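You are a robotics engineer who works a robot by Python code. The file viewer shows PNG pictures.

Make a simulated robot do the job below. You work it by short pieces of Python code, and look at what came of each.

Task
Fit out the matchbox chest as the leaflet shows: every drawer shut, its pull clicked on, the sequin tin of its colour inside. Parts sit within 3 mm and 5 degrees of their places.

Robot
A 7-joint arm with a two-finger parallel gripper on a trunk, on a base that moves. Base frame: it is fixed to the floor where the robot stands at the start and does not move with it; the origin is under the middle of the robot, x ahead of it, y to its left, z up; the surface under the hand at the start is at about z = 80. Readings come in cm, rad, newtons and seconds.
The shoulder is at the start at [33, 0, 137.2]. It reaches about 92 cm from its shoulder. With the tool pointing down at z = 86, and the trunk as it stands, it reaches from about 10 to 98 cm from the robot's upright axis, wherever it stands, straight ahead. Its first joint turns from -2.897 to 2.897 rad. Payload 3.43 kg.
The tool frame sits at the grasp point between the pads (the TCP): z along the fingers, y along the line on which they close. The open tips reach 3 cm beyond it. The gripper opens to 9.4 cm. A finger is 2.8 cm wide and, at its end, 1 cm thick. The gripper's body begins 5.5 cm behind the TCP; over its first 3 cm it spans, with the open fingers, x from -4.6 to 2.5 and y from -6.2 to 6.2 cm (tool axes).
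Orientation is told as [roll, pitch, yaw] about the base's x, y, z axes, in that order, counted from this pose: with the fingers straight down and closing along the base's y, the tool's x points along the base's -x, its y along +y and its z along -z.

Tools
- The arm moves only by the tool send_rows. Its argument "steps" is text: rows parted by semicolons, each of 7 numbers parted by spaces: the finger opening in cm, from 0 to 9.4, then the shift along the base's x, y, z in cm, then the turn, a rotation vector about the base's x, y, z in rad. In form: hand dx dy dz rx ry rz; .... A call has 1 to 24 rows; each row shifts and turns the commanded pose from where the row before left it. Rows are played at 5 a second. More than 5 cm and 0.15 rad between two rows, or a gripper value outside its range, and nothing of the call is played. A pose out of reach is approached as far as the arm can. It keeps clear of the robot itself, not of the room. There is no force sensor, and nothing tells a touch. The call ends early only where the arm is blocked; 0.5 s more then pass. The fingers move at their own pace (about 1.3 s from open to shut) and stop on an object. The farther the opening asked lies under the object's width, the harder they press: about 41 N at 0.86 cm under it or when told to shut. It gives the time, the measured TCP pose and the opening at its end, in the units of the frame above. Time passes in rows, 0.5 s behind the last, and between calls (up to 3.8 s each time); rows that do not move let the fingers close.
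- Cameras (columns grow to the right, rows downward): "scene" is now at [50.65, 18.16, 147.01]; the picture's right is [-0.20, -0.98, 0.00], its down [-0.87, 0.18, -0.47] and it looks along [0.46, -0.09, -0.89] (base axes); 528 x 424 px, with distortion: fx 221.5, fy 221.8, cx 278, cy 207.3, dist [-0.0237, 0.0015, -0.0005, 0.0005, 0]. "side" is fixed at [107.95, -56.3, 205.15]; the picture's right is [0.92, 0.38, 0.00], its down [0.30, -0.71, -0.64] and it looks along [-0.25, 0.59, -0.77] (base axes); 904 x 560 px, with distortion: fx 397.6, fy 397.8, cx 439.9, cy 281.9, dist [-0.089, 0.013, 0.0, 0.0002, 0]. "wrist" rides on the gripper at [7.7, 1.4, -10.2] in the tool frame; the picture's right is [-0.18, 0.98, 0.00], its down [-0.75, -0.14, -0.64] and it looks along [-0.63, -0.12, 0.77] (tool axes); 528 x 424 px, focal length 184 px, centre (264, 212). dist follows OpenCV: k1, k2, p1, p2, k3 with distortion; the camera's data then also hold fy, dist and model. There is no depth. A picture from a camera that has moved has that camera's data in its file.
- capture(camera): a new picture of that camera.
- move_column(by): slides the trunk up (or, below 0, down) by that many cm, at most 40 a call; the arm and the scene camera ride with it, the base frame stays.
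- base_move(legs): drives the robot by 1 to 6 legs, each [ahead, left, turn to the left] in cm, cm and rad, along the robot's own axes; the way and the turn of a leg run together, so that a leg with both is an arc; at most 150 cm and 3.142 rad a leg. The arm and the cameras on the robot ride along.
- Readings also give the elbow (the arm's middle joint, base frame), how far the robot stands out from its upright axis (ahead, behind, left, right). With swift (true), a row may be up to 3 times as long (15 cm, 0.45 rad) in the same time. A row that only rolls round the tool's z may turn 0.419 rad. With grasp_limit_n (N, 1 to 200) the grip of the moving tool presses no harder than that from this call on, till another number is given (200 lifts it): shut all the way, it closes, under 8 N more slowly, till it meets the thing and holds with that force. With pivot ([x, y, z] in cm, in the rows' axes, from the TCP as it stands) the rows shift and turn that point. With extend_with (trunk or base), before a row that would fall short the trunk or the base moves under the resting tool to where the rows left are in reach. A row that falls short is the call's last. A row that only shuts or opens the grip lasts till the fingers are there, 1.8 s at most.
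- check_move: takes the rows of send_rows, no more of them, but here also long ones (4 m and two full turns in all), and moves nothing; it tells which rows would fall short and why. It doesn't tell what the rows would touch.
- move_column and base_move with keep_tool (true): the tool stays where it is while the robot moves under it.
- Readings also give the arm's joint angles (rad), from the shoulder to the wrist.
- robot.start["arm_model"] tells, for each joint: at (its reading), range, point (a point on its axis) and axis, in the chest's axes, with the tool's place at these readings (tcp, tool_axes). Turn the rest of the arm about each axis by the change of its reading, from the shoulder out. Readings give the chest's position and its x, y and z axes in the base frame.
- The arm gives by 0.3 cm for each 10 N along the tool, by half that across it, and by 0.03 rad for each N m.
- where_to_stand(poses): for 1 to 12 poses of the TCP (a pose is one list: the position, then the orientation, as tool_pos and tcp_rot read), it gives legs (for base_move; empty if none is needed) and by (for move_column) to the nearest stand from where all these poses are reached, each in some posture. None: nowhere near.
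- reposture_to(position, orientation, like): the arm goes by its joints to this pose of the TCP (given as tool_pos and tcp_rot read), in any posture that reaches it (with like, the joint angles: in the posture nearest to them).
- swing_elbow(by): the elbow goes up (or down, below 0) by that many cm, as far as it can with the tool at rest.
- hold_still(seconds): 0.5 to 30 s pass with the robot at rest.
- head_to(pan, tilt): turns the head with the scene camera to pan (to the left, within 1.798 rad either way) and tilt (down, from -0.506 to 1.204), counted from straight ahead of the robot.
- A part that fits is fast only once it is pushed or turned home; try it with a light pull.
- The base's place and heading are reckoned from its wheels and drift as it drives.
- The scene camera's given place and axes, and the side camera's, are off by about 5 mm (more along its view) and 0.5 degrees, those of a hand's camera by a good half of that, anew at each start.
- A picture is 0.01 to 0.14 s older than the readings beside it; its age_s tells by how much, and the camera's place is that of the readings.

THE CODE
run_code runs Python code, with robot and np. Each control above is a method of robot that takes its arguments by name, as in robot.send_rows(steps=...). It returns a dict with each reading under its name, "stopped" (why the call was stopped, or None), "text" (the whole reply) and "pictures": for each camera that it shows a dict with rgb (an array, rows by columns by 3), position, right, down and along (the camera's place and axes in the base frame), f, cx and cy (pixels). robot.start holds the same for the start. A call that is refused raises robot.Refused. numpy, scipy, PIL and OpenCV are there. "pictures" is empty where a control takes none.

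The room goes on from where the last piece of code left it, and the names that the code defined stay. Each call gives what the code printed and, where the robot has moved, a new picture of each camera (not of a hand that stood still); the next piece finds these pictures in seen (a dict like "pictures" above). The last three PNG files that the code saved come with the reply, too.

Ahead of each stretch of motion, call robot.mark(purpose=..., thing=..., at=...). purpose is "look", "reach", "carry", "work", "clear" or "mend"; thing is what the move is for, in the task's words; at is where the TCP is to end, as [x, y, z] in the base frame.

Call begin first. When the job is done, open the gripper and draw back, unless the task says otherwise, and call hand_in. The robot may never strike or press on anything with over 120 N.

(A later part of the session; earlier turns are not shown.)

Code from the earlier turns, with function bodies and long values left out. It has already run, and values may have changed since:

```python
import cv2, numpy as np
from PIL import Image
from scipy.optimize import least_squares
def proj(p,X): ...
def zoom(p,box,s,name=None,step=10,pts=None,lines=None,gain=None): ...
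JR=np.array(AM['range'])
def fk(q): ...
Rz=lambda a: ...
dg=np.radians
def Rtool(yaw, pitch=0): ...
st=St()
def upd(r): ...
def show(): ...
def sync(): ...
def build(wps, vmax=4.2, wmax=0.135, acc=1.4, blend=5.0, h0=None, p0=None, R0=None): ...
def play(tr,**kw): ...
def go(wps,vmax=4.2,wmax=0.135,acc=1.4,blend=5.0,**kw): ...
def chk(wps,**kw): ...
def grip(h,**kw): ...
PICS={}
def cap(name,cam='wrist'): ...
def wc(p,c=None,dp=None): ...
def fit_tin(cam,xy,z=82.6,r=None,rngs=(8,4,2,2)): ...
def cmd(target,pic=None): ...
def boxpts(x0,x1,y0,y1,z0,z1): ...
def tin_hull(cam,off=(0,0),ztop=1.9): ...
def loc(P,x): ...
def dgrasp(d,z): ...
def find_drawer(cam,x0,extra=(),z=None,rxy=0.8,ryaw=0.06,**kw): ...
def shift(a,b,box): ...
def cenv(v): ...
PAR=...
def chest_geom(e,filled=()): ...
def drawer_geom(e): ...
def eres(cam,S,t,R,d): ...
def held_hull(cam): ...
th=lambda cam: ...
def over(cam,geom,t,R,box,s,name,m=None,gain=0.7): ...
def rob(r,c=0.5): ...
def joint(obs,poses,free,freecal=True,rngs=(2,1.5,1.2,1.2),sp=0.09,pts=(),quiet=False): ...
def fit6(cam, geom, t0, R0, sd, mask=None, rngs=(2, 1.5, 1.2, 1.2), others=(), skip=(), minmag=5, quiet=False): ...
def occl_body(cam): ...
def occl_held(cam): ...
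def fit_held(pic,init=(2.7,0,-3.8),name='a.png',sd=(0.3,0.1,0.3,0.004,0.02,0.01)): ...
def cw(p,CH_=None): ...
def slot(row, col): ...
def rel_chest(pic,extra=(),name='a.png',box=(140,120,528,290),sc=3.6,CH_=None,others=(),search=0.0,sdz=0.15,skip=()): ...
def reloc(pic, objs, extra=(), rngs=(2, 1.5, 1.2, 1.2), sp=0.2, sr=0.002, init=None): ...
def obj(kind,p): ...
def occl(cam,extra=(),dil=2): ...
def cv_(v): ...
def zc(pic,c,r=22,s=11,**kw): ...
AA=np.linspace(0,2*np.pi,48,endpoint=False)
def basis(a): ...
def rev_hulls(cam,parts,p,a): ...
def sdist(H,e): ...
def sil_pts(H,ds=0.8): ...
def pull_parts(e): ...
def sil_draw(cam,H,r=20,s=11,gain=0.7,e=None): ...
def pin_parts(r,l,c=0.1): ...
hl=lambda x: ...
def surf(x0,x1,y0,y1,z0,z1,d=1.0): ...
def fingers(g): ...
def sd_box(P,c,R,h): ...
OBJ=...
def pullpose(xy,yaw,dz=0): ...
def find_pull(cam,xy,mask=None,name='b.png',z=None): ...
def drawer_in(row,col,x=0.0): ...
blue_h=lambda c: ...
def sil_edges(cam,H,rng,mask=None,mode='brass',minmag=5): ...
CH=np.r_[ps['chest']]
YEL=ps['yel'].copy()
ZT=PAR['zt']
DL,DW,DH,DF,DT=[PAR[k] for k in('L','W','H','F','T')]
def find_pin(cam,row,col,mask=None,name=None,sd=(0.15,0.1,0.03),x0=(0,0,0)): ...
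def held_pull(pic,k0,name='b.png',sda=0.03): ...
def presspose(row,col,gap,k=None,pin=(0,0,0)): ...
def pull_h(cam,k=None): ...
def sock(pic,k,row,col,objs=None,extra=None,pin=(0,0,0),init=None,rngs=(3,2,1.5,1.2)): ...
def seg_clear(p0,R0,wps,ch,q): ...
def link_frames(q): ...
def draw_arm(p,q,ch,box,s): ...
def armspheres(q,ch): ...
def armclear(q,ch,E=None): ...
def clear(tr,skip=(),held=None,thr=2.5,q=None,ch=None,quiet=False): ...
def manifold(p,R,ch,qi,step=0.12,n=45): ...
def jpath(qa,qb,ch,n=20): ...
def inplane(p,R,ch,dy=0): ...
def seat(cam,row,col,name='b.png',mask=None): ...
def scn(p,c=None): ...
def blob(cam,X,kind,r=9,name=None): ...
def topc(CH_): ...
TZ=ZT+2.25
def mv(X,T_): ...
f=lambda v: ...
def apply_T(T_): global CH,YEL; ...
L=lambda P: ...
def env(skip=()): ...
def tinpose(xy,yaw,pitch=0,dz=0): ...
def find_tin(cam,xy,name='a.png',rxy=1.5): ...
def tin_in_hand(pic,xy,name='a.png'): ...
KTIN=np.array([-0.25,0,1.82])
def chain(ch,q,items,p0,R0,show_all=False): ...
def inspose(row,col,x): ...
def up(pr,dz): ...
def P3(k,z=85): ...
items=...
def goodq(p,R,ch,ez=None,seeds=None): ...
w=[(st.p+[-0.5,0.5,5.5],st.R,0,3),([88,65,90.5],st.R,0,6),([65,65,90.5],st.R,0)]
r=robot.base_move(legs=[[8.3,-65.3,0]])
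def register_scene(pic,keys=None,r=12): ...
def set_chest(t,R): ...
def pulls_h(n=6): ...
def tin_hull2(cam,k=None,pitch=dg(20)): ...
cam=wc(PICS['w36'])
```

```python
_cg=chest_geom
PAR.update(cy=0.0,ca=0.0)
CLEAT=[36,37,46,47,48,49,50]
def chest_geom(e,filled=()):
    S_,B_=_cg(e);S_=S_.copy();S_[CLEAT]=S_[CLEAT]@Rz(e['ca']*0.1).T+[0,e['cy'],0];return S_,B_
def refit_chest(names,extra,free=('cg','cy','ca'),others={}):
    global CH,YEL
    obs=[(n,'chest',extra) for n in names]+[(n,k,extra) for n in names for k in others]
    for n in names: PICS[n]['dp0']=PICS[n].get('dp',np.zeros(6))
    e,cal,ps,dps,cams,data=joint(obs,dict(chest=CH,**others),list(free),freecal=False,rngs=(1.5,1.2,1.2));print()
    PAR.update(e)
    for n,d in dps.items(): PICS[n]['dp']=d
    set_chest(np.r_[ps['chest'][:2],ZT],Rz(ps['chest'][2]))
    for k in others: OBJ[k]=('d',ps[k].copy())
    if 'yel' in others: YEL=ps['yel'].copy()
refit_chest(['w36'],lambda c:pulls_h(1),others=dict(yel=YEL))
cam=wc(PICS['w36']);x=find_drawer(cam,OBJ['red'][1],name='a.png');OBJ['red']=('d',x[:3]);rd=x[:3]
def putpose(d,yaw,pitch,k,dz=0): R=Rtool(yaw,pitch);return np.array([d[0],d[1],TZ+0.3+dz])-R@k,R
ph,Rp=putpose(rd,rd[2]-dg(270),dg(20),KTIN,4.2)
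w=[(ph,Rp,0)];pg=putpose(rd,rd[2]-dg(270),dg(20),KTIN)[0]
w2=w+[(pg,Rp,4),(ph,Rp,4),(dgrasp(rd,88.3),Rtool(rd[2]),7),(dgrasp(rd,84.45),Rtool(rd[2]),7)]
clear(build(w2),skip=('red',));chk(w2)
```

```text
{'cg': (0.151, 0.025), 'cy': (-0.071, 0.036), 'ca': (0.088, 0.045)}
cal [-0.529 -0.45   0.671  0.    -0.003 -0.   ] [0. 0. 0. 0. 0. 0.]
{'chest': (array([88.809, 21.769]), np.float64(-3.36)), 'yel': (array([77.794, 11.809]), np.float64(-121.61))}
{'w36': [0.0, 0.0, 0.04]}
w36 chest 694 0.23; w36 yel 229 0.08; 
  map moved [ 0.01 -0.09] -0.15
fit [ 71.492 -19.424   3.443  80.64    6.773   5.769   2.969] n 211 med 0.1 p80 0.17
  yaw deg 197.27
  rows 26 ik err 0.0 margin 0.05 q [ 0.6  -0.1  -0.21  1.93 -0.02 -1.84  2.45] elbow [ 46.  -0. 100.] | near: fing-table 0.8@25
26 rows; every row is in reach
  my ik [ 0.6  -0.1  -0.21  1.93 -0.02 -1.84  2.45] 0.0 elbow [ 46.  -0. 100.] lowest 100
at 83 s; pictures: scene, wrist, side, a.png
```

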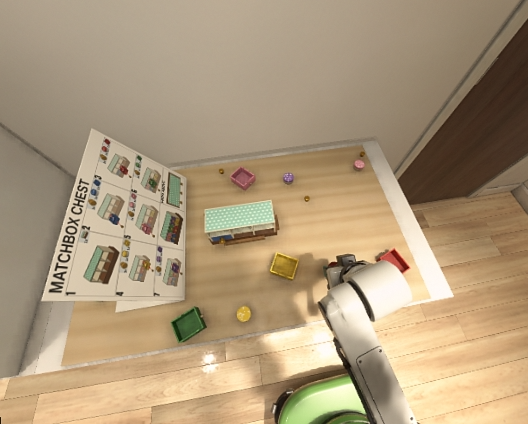

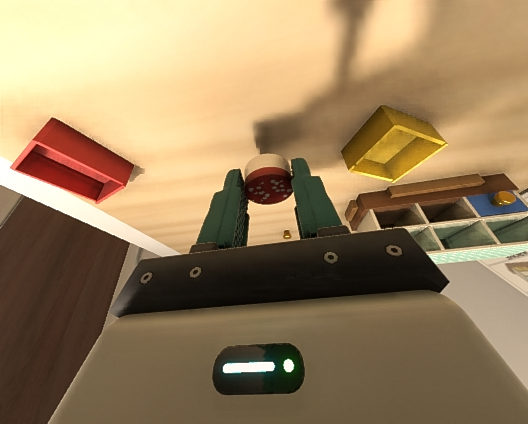

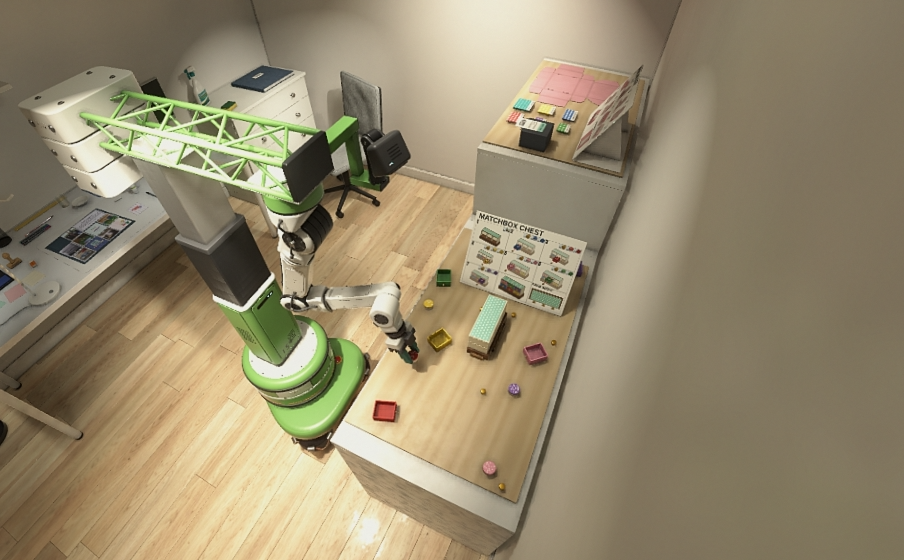

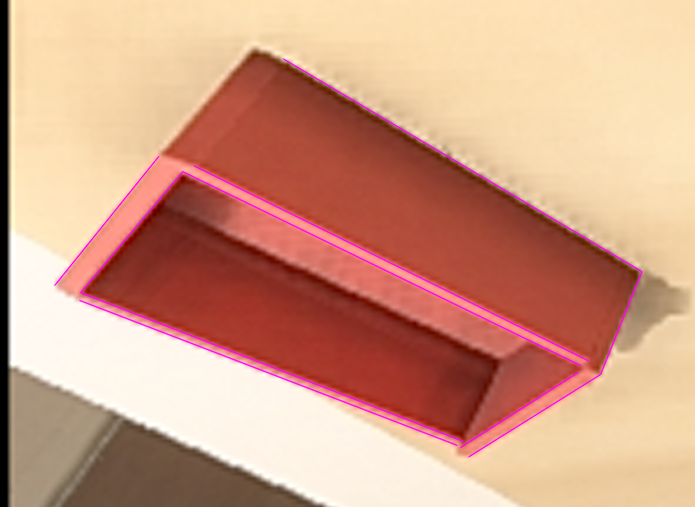

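```python
off=st.p-wc(PICS['w36'])['tp'];print(off)
robot.mark(purpose='carry',thing='red sequin tin',at=list(pg))
go([(pg+[0,0,5.2]+off,Rp,0,2.5),(pg+[0,0,2.5]+off,Rp,0)])
cap('w37');cam=wc(PICS['w37'])
x=find_drawer(cam,rd,[tin_hull2(cam)],rxy=0.6,ryaw=0.0,name='a.png')
print('tin in drawer',loc(cam['tp']+cam['tR']@KTIN,x),'yaw diff',np.degrees(x[2]-np.arctan2(cam['tR'][1,1],cam['tR'][0,1])))
```

```text
[-0.012  0.013  0.001]
t 87.0 stop None tcp [ 71.23 -18.56  87.32] rpy [-0.002, -0.351, -1.268] gap 3.67 err [0.005 0.032 0.005] [-0.002  0.001  0.001] 
  q [ 0.278 -0.29  -0.075  2.101 -0.326 -1.625  0.993] elbow [38.98, 1.34, 100.62] chest [ 45.57  -0.94 137.09] base [12.58, -0.52, -0.02]
fit [ 71.293 -19.603   3.443  80.64    6.773   5.769   2.969] n 112 med 0.15 p80 0.32
  yaw deg 197.3
tin in drawer [-0.187 -0.105  5.007] yaw diff 179.96895522103353
at 87 s; pictures: scene, wrist, side, a.png
```

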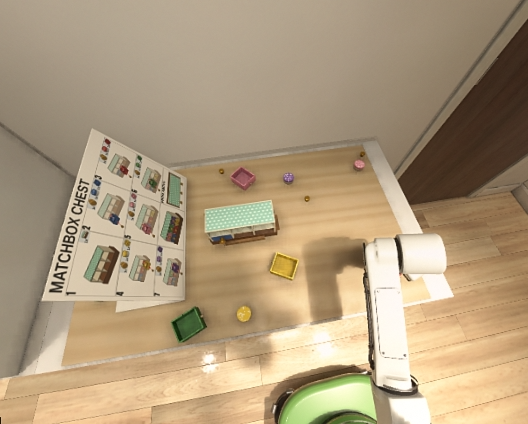

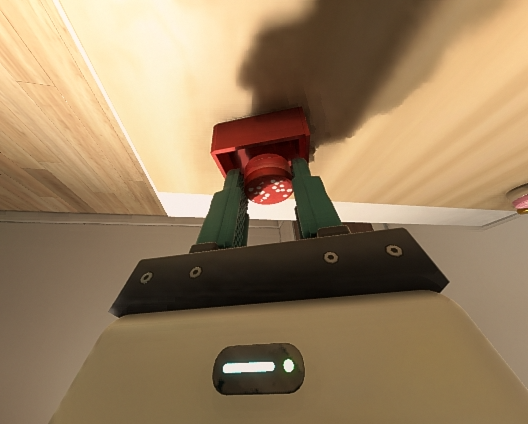

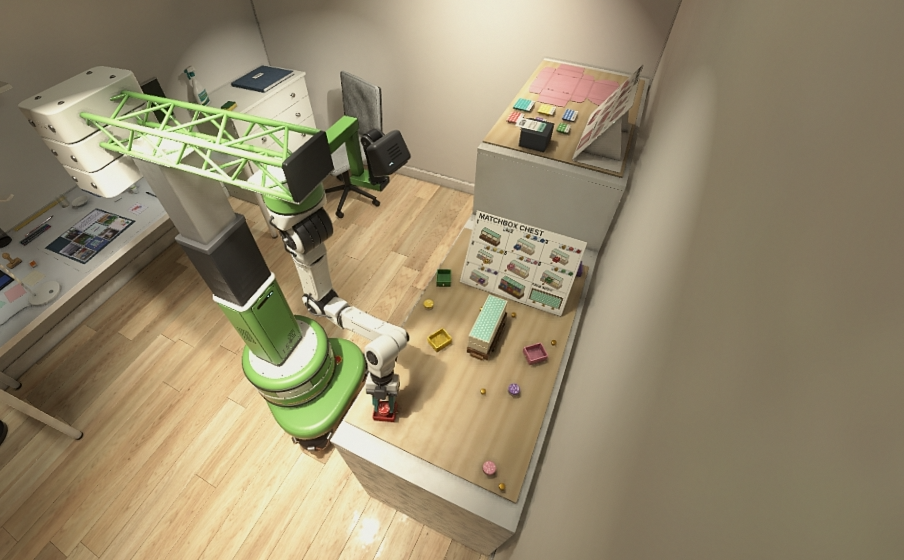

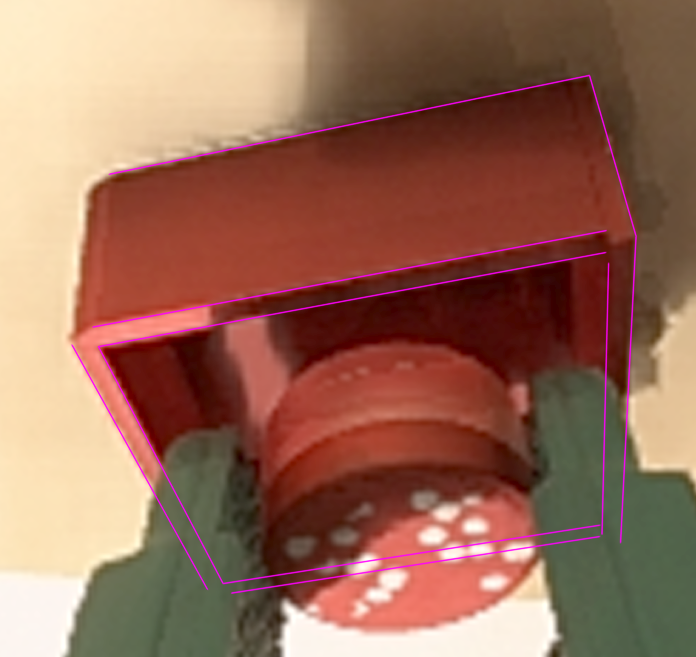

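```python
rd=x[:3].copy();o=loc(cam['tp']+cam['tR']@KTIN,x);d=Rz(rd[2])@[-o[0],-o[1],0]
play([(0,st.p+d+[0,0,-0.3],st.R)]+build([(st.p+d+[0,0,2.57-o[2]],st.R,0)],p0=st.p+d+[0,0,-0.3],acc=0.7))
cap('w38')
robot.mark(purpose='clear',thing='red sequin tin',at=list(st.p+[0,0,3.5]))
grip(4.05)
cap('w39')
Image.fromarray(np.hstack([zoom(PICS[n],(200,115,340,240),5,gain=0.7,step=0) for n in('w38','w39')])).save('b.png')
```

```text
t 88.5 stop None tcp [ 71.21 -18.98  85.12] rpy [-0.003, -0.354, -1.267] gap 3.67 err [ 0.132 -0.232  0.242] [-0.006  0.001  0.001] 
  q [ 0.281 -0.3   -0.07   2.037 -0.323 -1.553  1.011] elbow [38.6, 1.47, 100.66] chest [ 45.57  -0.93 137.1 ] base [12.58, -0.52, -0.02]
t 89.3 stop None tcp [ 71.22 -18.98  85.07] rpy [-0.001, -0.354, -1.267] gap 4.08 err [ 0.142 -0.232  0.192] [-0.005 -0.001  0.002] 
  q [ 0.281 -0.3   -0.07   2.035 -0.323 -1.552  1.011] elbow [38.6, 1.47, 100.66] chest [ 45.57  -0.93 137.09] base [12.58, -0.52, -0.02]
at 89 s; pictures: scene, wrist, side, b.png
```

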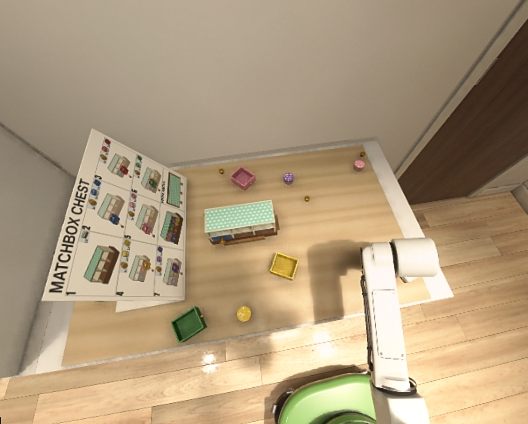

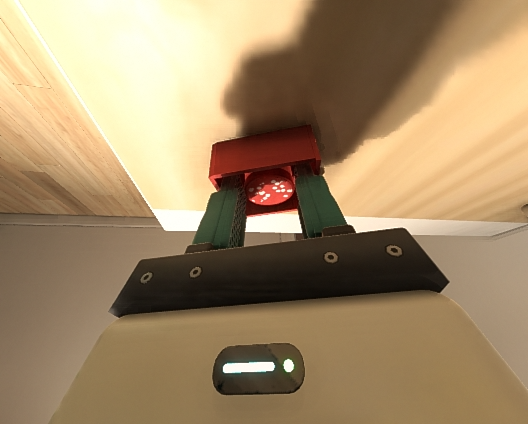

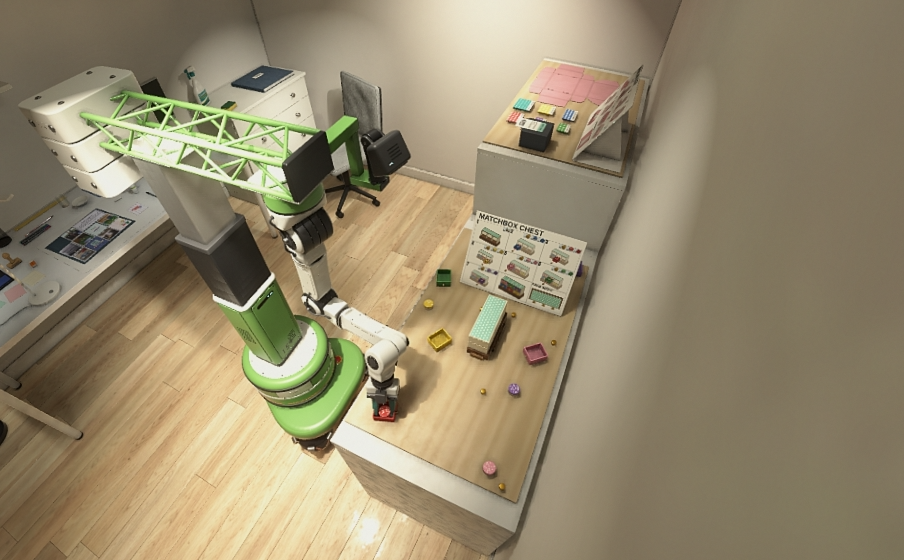

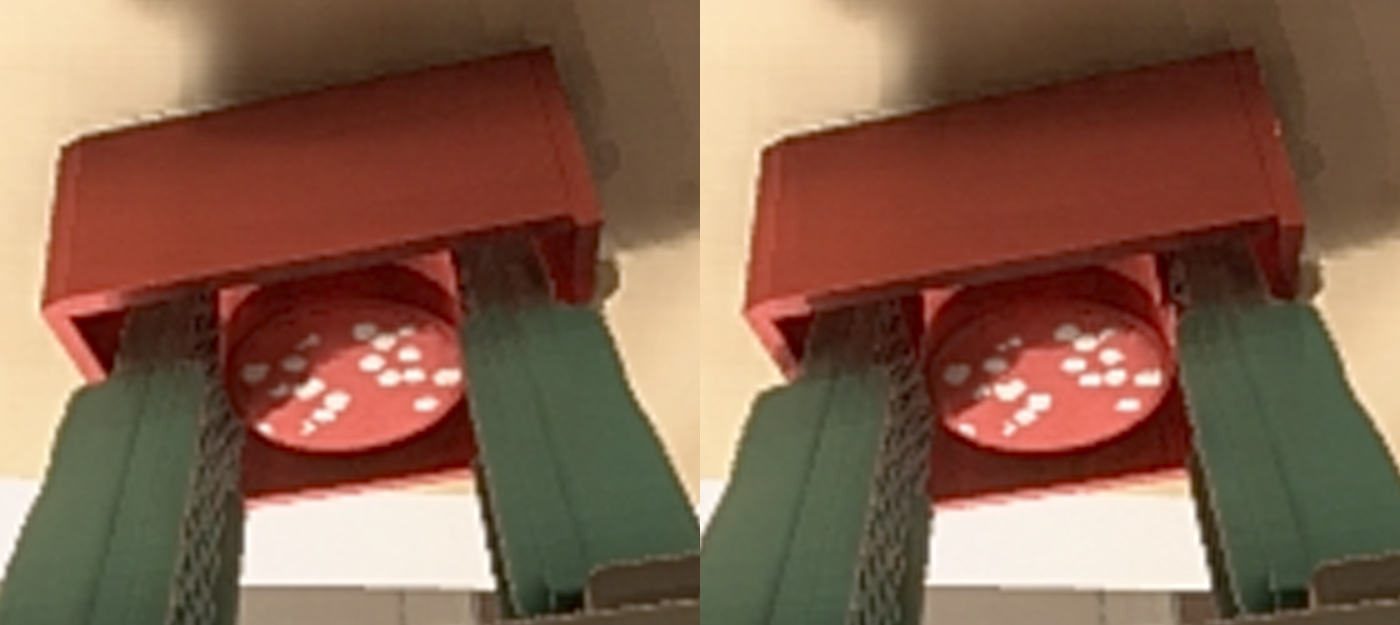

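```python
def to_drawer(d,yaw,pic,tag,lift=3.8,hover=88.3):
    off=st.p-wc(pic)['tp'];off[2]=0
    go([(st.p+[0,0,lift],st.R,st.hand,1.0),(dgrasp(d,hover)+off*0.5,Rtool(yaw),7.4)],acc=1.2)
    cap(tag);cam=wc(PICS[tag]);x=find_drawer(cam,d,rxy=0.6,ryaw=0.03,name=None)
    t,R=fit6(cam,drawer_geom(PAR),np.r_[x[:2],ZT],Rz(x[2]),[.2,.2,.1,.001,.001,.02]);over(cam,drawer_geom(PAR),t,R,(215,130,330,240),6,'a.png')
    tin_pos(cam,t,R);return t,R
def tin_pos(cam,t,R):
    c=t+R@[0,0,2.55];x,md=fit_tin(cam,c[:2],z=c[2],r=1.86,rngs=(4,2,1.5));o=R.T@(np.r_[x[:2],c[2]]-t);print('  tin in drawer',o[:2],round(md,2));return o
robot.mark(purpose='reach',thing='red drawer',at=list(dgrasp(rd,84.45)))
t,R=to_drawer(rd,rd[2],PICS['w39'],'w40')
```

```text
t 93.7 stop None tcp [ 73.59 -18.95  88.41] rpy [0.001, -0.006, -2.84] gap 7.36 err [-0.008 -0.158  0.11 ] [-0.003  0.005 -0.   ] 
  q [ 0.513 -0.077 -0.15   2.037 -0.017 -1.963  2.45 ] elbow [46.33, -0.7, 99.86] chest [ 45.57  -0.93 137.09] base [12.58, -0.52, -0.02]
fit [ 71.202 -19.467   3.443  80.64    6.773   5.769   2.969] n 222 med 0.14 p80 0.27
  yaw deg 197.29
  fit6 d [-0.004  0.001  0.006] [-0.004  0.002 -0.008] sd [0.014 0.007 0.022] [0.057 0.055 0.16 ] n 277 med 0.14
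  tin in drawer [-0.099  0.34 ] 0.21
at 94 s; pictures: scene, wrist, side, a.png
```

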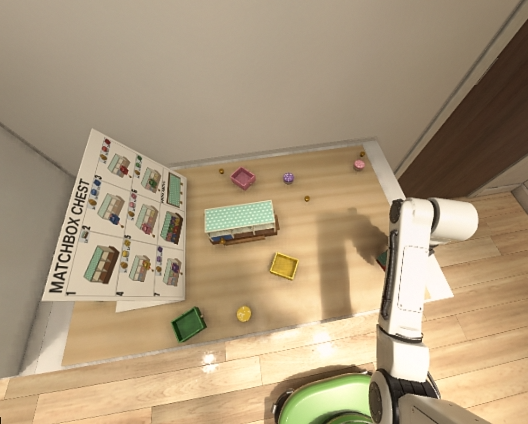

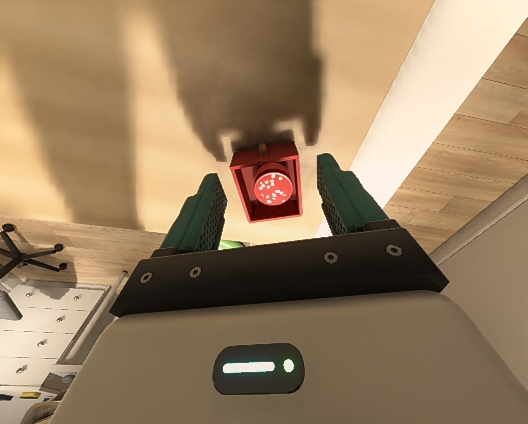

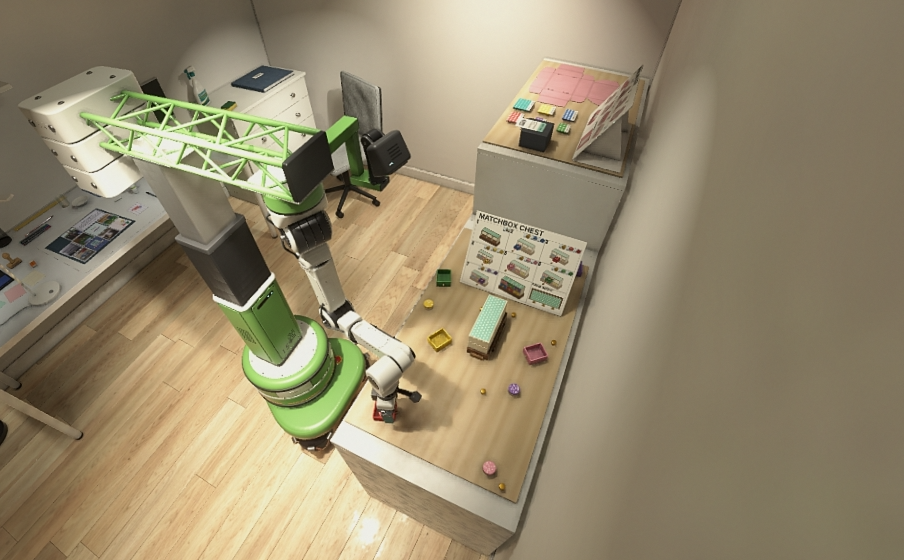

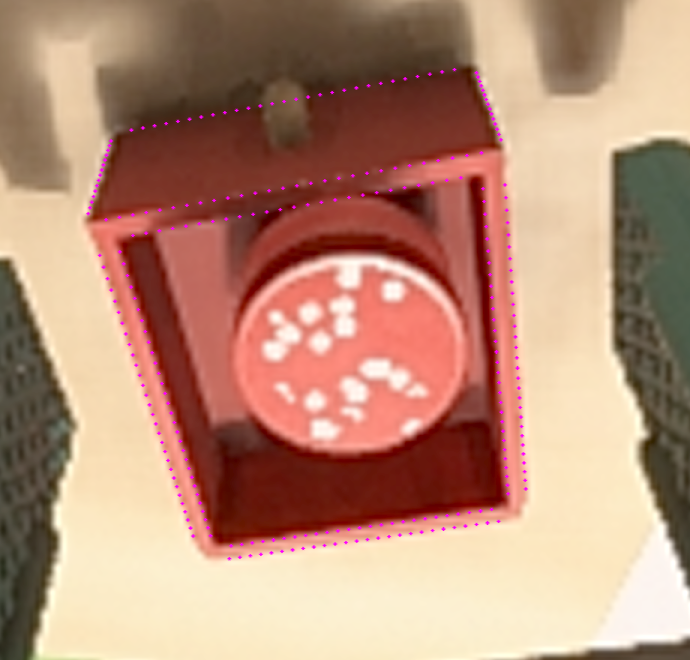

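```python
for n in('w10','w11'):
    c=wc(PICS[n]);tt,RR=fit6(c,drawer_geom(PAR),np.array([102.66,-7.78,ZT]),Rz(dg(135.44)),[.2,.2,.1,.001,.001,.02],quiet=True);tin_pos(c,tt,RR)
rd=np.r_[t[:2],np.arctan2(R[1,0],R[0,0])];o=tin_pos(wc(PICS['w40']),t,R)
tg=t+R@[o[0],o[1],0];tg[2]=87.3;Rv=Rtool(rd[2]+dg(90))
robot.mark(purpose='mend',thing='red sequin tin',at=[tg[0],tg[1],85.2])
go([(cmd(tg,PICS['w40']),Rv,4.15)])
cap('w41');cam=wc(PICS['w41'])
x=find_drawer(cam,rd,rxy=0.5,ryaw=0.0,name=None)
t,R=fit6(cam,drawer_geom(PAR),np.r_[x[:2],ZT],Rz(x[2]),[.2,.2,.15,.001,.001,.02]);over(cam,drawer_geom(PAR),t,R,(205,110,335,230),7,'a.png')
o=tin_pos(cam,t,R);print('tcp in drawer',R.T@(cam['tp']-t))
```

```text
tin in drawer [-0.094 -0.119] 0.22
  tin in drawer [-0.153 -0.12 ] 0.13
  tin in drawer [-0.099  0.34 ] 0.21
t 97.1 stop None tcp [ 71.46 -19.77  87.42] rpy [-0.003, -0.001, -1.27] gap 4.13 err [ 0.12  -0.16   0.214] [-0.002  0.003 -0.001] 
  q [ 0.426 -0.124 -0.016  2.053 -0.005 -1.929  0.841] elbow [45.05, -0.46, 99.86] chest [ 45.57  -0.94 137.09] base [12.58, -0.52, -0.02]
fit [ 71.337 -19.594  -2.842  80.64    6.773   5.769   2.969] n 145 med 0.12 p80 0.22
  yaw deg -162.82
  fit6 d [ 0.    -0.007  0.019] [-0.011 -0.001 -0.037] sd [0.01  0.01  0.023] [0.055 0.057 0.174] n 181 med 0.11
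  tin in drawer [-0.078  0.241] 0.32
tcp in drawer [0.028 0.23  6.66 ]
at 97 s; pictures: scene, wrist, side, a.png
```

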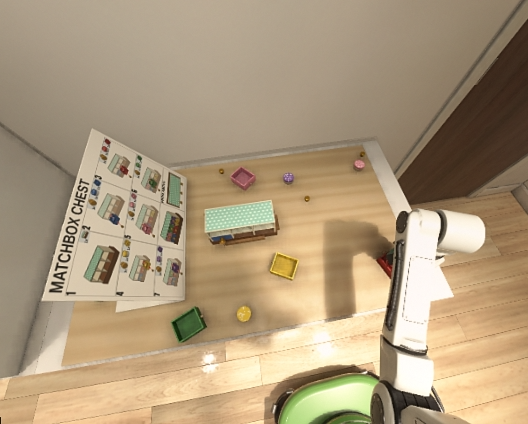

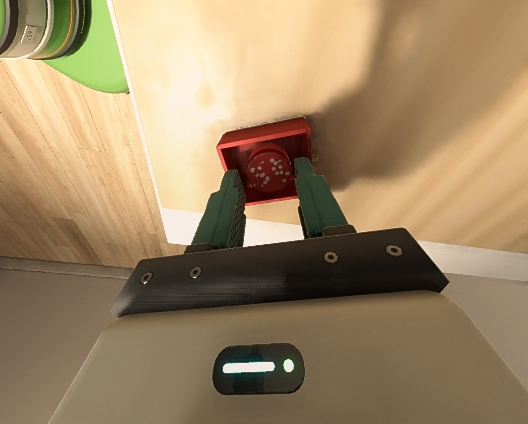

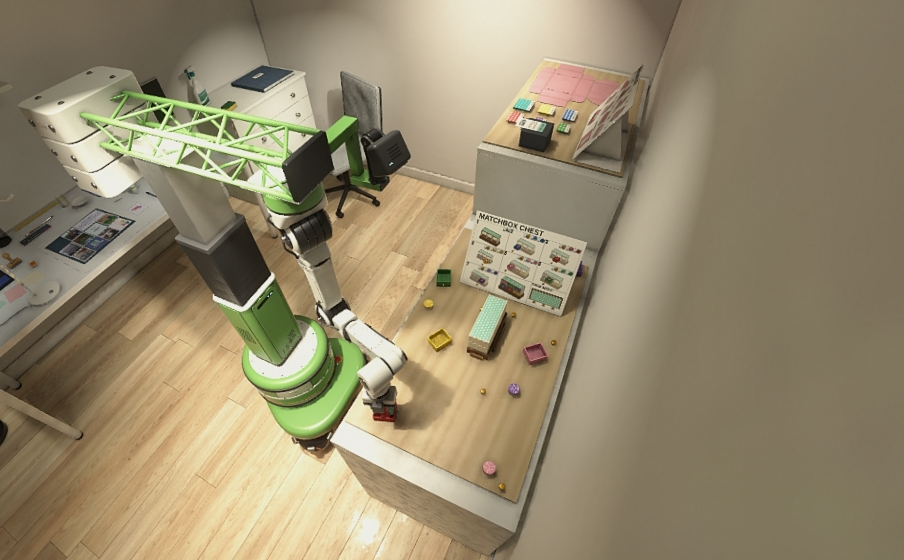

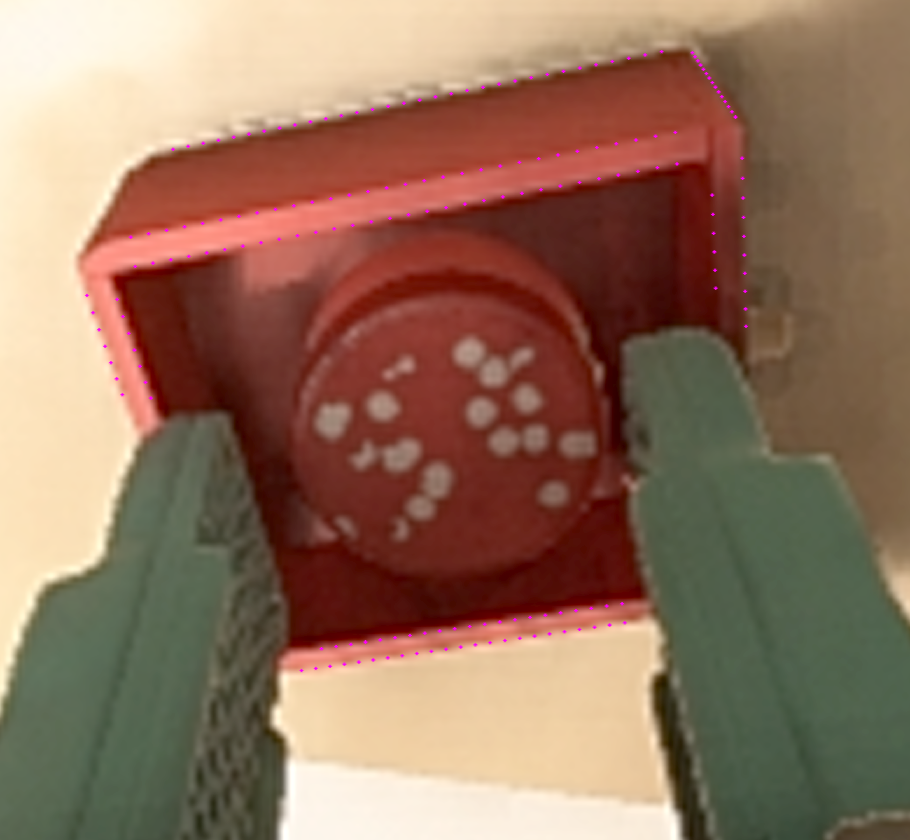

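```python
rd=np.r_[t[:2],np.arctan2(R[1,0],R[0,0])];Rd=Rz(rd[2])
go([(st.p+Rd@[-0.08,0.0,4.8-6.66],st.R,4.15)],acc=0.6)
cap('w42')
grip(0,grasp_limit_n=12)
cap('w43');cam=wc(PICS['w43']);assert 3.4<st.gap<3.95
x=find_drawer(cam,rd,[tin_hull(cam,(0,0),2.2)],rxy=0.4,ryaw=0.0,name=None)
t,R=fit6(cam,drawer_geom(PAR),np.r_[x[:2],ZT],Rz(x[2]),[.2,.2,.15,.001,.001,.02]);o=tin_pos(cam,t,R);print('tcp in drawer',R.T@(cam['tp']-t))
Image.fromarray(np.hstack([zoom(PICS[n],(200,115,340,240),5,gain=0.7,step=0) for n in('w42','w43')])).save('b.png')
```

```text
t 98.2 stop None tcp [ 71.57 -19.67  85.45] rpy [-0.004, -0.003, -1.273] gap 4.11 err [ 0.154 -0.083  0.104] [-0.004  0.003 -0.004] 
  q [ 0.422 -0.134 -0.017  2.004 -0.005 -1.869  0.846] elbow [44.55, -0.43, 99.96] chest [ 45.57  -0.94 137.1 ] base [12.58, -0.52, -0.02]
t 99.3 stop None tcp [ 71.59 -19.65  85.4 ] rpy [-0.003, 0.0, -1.266] gap 3.69 err [ 0.174 -0.063  0.054] [-0.001  0.003  0.003] 
  q [ 0.422 -0.134 -0.017  2.002 -0.005 -1.869  0.841] elbow [44.55, -0.43, 99.96] chest [ 45.57  -0.93 137.1 ] base [12.58, -0.52, -0.02]
fit [ 71.398 -19.423  -2.839  80.64    6.773   5.769   2.969] n 130 med 0.16 p80 0.27
  yaw deg -162.68
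  fit6 d [-0.003  0.016 -0.037] [-0.022  0.001  0.025] sd [0.009 0.009 0.018] [0.054 0.057 0.167] n 180 med 0.11
  tin in drawer [-0.015  0.251] 0.26
tcp in drawer [-0.04   0.213  4.757]
at 99 s; pictures: scene, wrist, side, b.png
```

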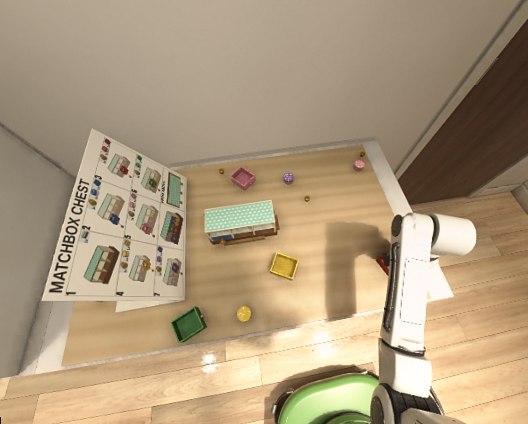

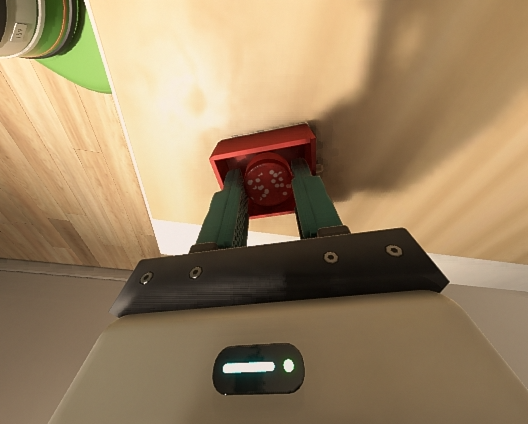

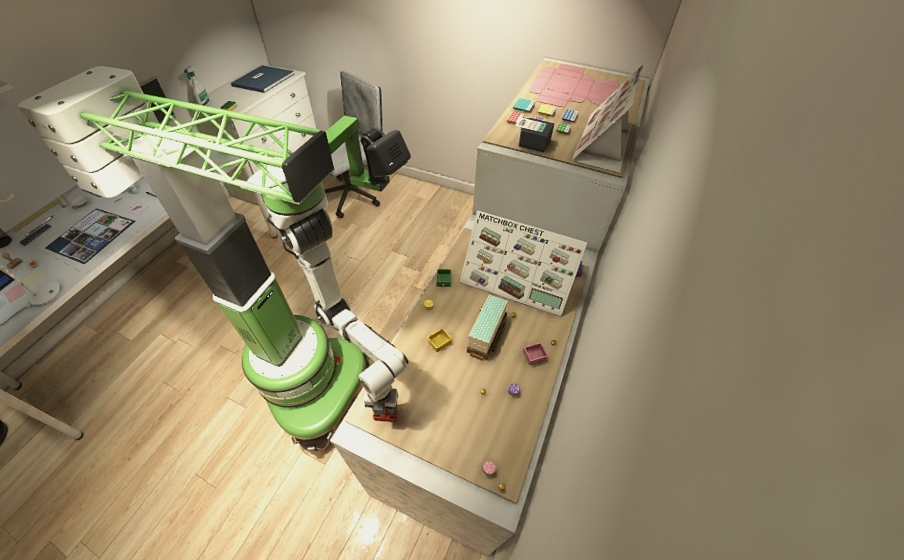

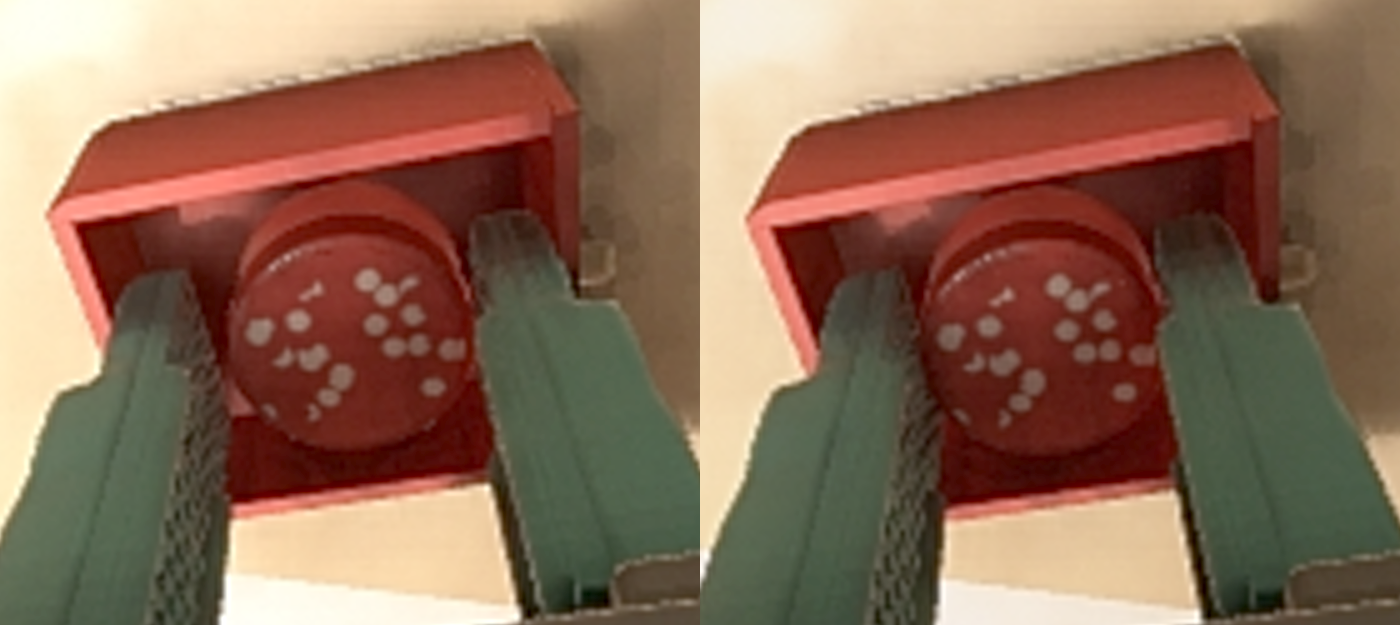

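```python
p0=st.p.copy();d=Rd@[0.02,-0.30,0]
play([(0,p0+[0,0,0.3],st.R),(0,p0+d*0.5+[0,0,0.35],st.R),(0,p0+d+[0,0,0.3],st.R),(0,p0+d+[0,0,0.02],st.R)])
cap('w44');cam=wc(PICS['w44'])
x=find_drawer(cam,rd,[tin_hull(cam,(0,0),2.2)],rxy=0.4,ryaw=0.0,name=None)
t,R=fit6(cam,drawer_geom(PAR),np.r_[x[:2],ZT],Rz(x[2]),[.2,.2,.15,.001,.001,.02]);o=tin_pos(cam,t,R);print('tcp in drawer',R.T@(cam['tp']-t))
```

```text
t 100.4 stop None tcp [ 71.35 -19.37  85.44] rpy [-0.003, 0.0, -1.266] gap 3.69 err [ 0.041 -0.064  0.074] [-0.001  0.003  0.003] 
  q [ 0.421 -0.143 -0.021  2.009 -0.005 -1.869  0.846] elbow [44.33, -0.11, 99.77] chest [ 45.57  -0.93 137.1 ] base [12.58, -0.52, -0.02]
fit [ 71.358 -19.415  -2.835  80.64    6.773   5.769   2.969] n 118 med 0.17 p80 0.32
  yaw deg -162.41
  fit6 d [-0.003  0.019 -0.048] [-0.008 -0.001  0.05 ] sd [0.01 0.01 0.02] [0.054 0.057 0.172] n 174 med 0.13
  tin in drawer [ 0.068 -0.014] 0.2
tcp in drawer [ 0.044 -0.113  4.825]
at 100 s; pictures: scene, wrist, side
```

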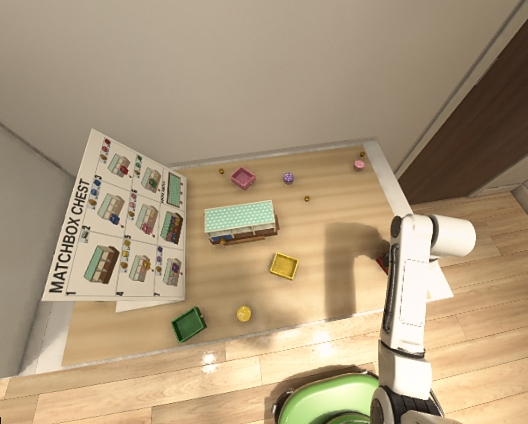

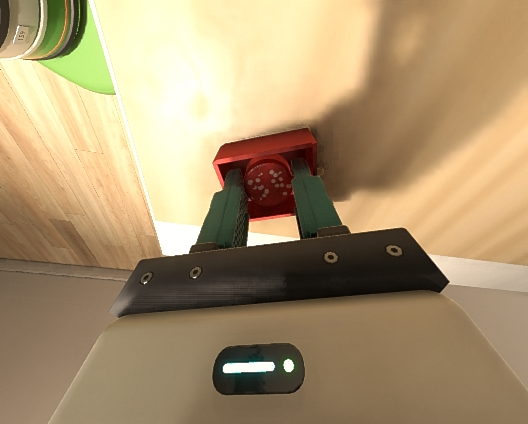

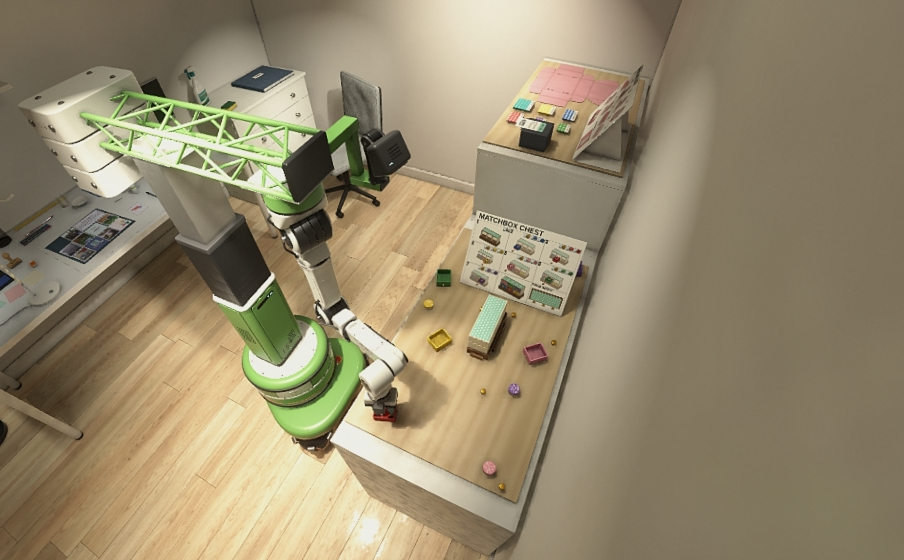

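```python
rd=np.r_[t[:2],np.arctan2(R[1,0],R[0,0])]
robot.mark(purpose='reach',thing='red drawer',at=list(dgrasp(rd,84.45)))
grip(4.05);print(st.gap);assert st.gap<4.3
t,R=to_drawer(rd,rd[2],PICS['w44'],'w45',lift=3.0,hover=87.9)
def grasp_drawer(t,R,pic,tag):
    d=np.r_[t[:2],np.arctan2(R[1,0],R[0,0])];cam=wc(pic);tg=dgrasp(d,t[2]+3.85)
    dy=d[2]-np.arctan2(-cam['tR'][1,0],-cam['tR'][0,0]);dy=(dy+np.pi)%(2*np.pi)-np.pi
    go([(st.p+tg-cam['tp'],Rz(dy)@st.R,6.7)],acc=1.0)
    cap(tag+'a');h0=fit_held(PICS[tag+'a'],(2.5,0,-3.85),name=None)
    grip(0,grasp_limit_n=25)
    cap(tag);return fit_held(PICS[tag],(h0[0][0]+0.1,0,h0[0][2]),name='b.png')
hr=grasp_drawer(t,R,PICS['w45'],'w46')
```

```text
t 101.0 stop None tcp [ 71.36 -19.38  85.41] rpy [-0.003, 0.0, -1.266] gap 4.05 err [ 0.051 -0.074  0.044] [-0.001  0.003  0.003] 
  q [ 0.421 -0.141 -0.019  2.009 -0.005 -1.868  0.846] elbow [44.33, -0.11, 99.77] chest [ 45.57  -0.94 137.09] base [12.58, -0.52, -0.02]
4.05
t 105.0 stop None tcp [ 73.73 -18.65  87.95] rpy [0.0, -0.003, -2.832] gap 7.36 err [-0.015  0.013  0.05 ] [-0.001  0.003  0.002] 
  q [ 0.487 -0.079 -0.131  2.026 -0.012 -1.951  2.454] elbow [46.39, -1.03, 99.67] chest [ 45.57  -0.94 137.09] base [12.58, -0.52, -0.02]
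fit [ 71.182 -19.387  -2.834  80.639   6.773   5.769   2.969] n 225 med 0.17 p80 0.33
  yaw deg -162.36
  fit6 d [ 0.036 -0.008 -0.072] [-0.002  0.011 -0.039] sd [0.014 0.007 0.021] [0.057 0.055 0.156] n 279 med 0.11
  tin in drawer [0.002 0.048] 0.2
t 106.4 stop None tcp [ 73.58 -18.82  84.5 ] rpy [0.0, -0.003, -2.832] gap 6.73 err [ 0.096 -0.153  0.131] [-0.001  0.003  0.005] 
  q [ 0.487 -0.105 -0.124  1.941 -0.016 -1.84   2.445] elbow [45.77, -0.41, 99.92] chest [ 45.57  -0.93 137.09] base [12.58, -0.52, -0.02]
  fit6 d [-0.064 -0.03   0.09 ] [ 0.002  0.127 -0.362] sd [0.017 0.011 0.023] [0.208 0.235 0.184] n 191 med 0.14
  held [ 2.436 -0.03  -3.76 ] [ 0.002  0.127 -0.362] back bottom [ 5.823 -0.052 -3.767] front bottom [-0.95  -0.009 -3.752]
t 107.6 stop None tcp [ 73.53 -18.74  84.47] rpy [0.0, -0.001, -2.832] gap 5.75 err [ 0.046 -0.073  0.101] [-0.     0.001  0.005] 
  q [ 0.487 -0.105 -0.124  1.946 -0.016 -1.843  2.445] elbow [45.77, -0.41, 99.92] chest [ 45.57  -0.93 137.1 ] base [12.58, -0.52, -0.02]
  fit6 d [ 0.108 -0.039 -0.141] [ 0.025 -0.241 -0.325] sd [0.024 0.012 0.028] [0.218 0.275 0.231] n 147 med 0.2
  held [ 2.544 -0.039 -3.9  ] [ 0.025 -0.241 -0.325] back bottom [ 5.93  -0.059 -3.886] front bottom [-0.842 -0.02  -3.915]
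at 108 s; pictures: scene, wrist, side, a.png, b.png
```

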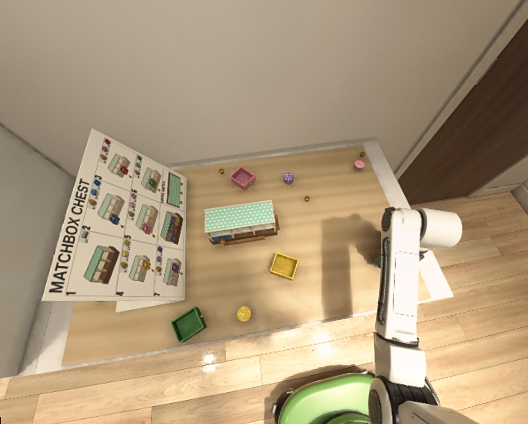

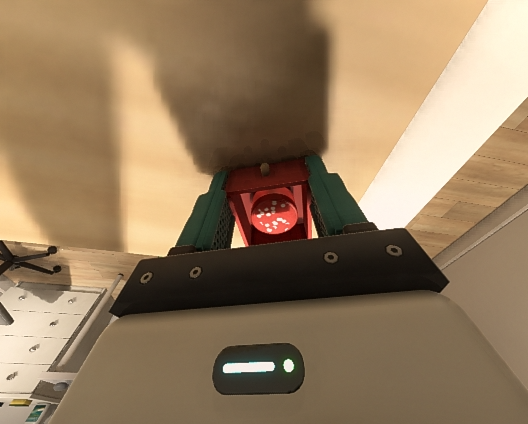

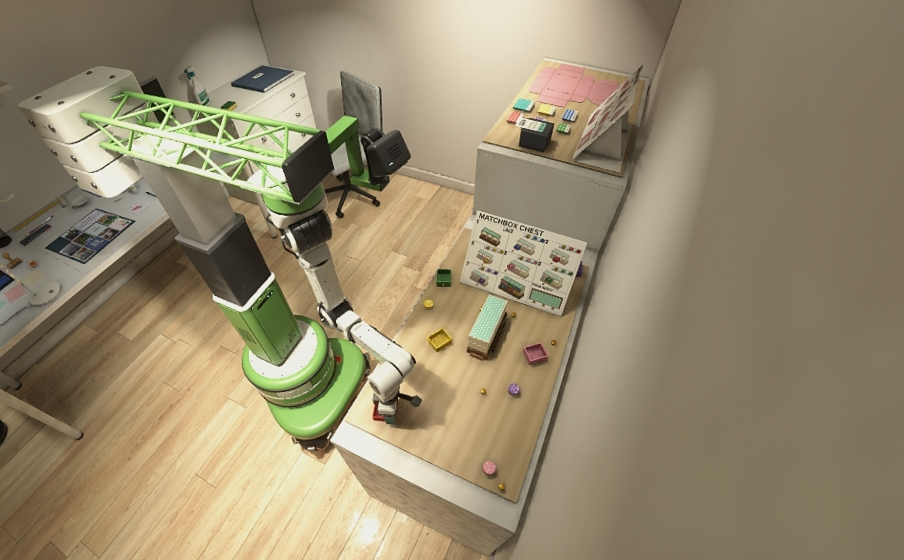

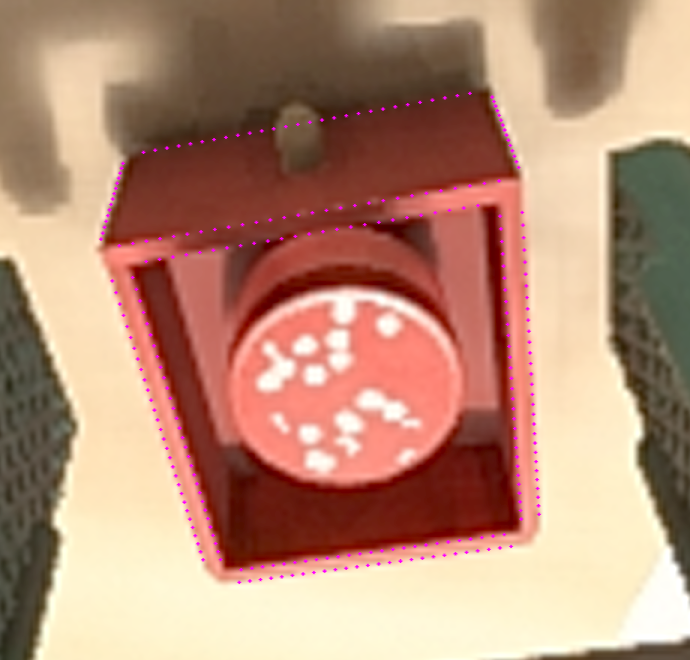

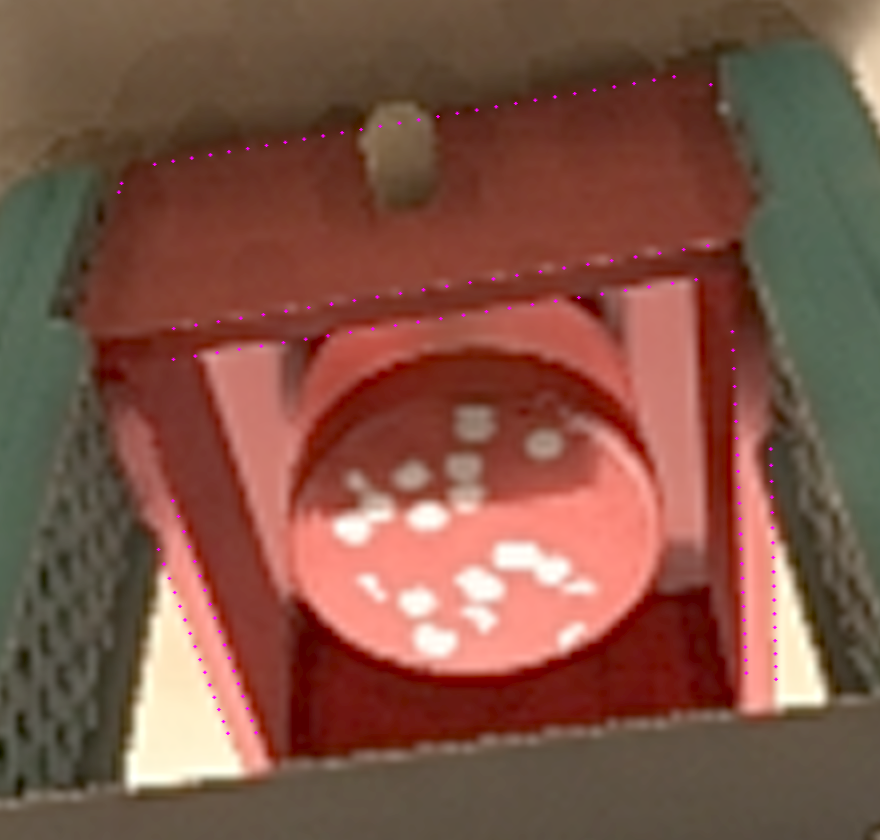

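```python
OBJ.pop('red');HB=surf(-6.2,1.7,-2.9,2.9,0.6,3.9,1.0)
def prepose(row,col,h,gap=0.7):
    y,z=slot(row,col);R=Rtool(CH[2]);return cw([-gap-h[0]-DL/2,y-h[1],z+0.19-h[2]]),R
pp,Rch=prepose(0,1,(2.47,-0.03,-3.82));off=np.array([0.05,0,0])
w=[(st.p+[0,0,4.8],st.R,0,2.5),([77,-2,89.7],Rtool(dg(-75)),0,10),(cw([-8.5,-2.5,8.9]),Rch,0,3),(pp+cv_([-1.2,0,0.1])+off,Rch,0,1.0),(pp+off,Rch,0)]
tr=build(w,vmax=3.6,acc=1.0);clear(tr,held=HB);chk(w)
```

```text
rows 27 ik err 0.0 margin 0.01 q [-0.21  0.19 -0.59  1.73  0.11 -1.89  0.88] elbow [ 55.   3. 101.] | near: held-plinth 0.1@26, held-chest 0.3@26, held-table 0.5@0, fing-table 1.4@0, held-yel 1.8@22
26 rows; every row is in reach
  my ik [-0.21  0.19 -0.59  1.73  0.11 -1.89  0.88] 0.0 elbow [ 55.   3. 101.] lowest 100
at 108 s; pictures: scene, wrist, side
```

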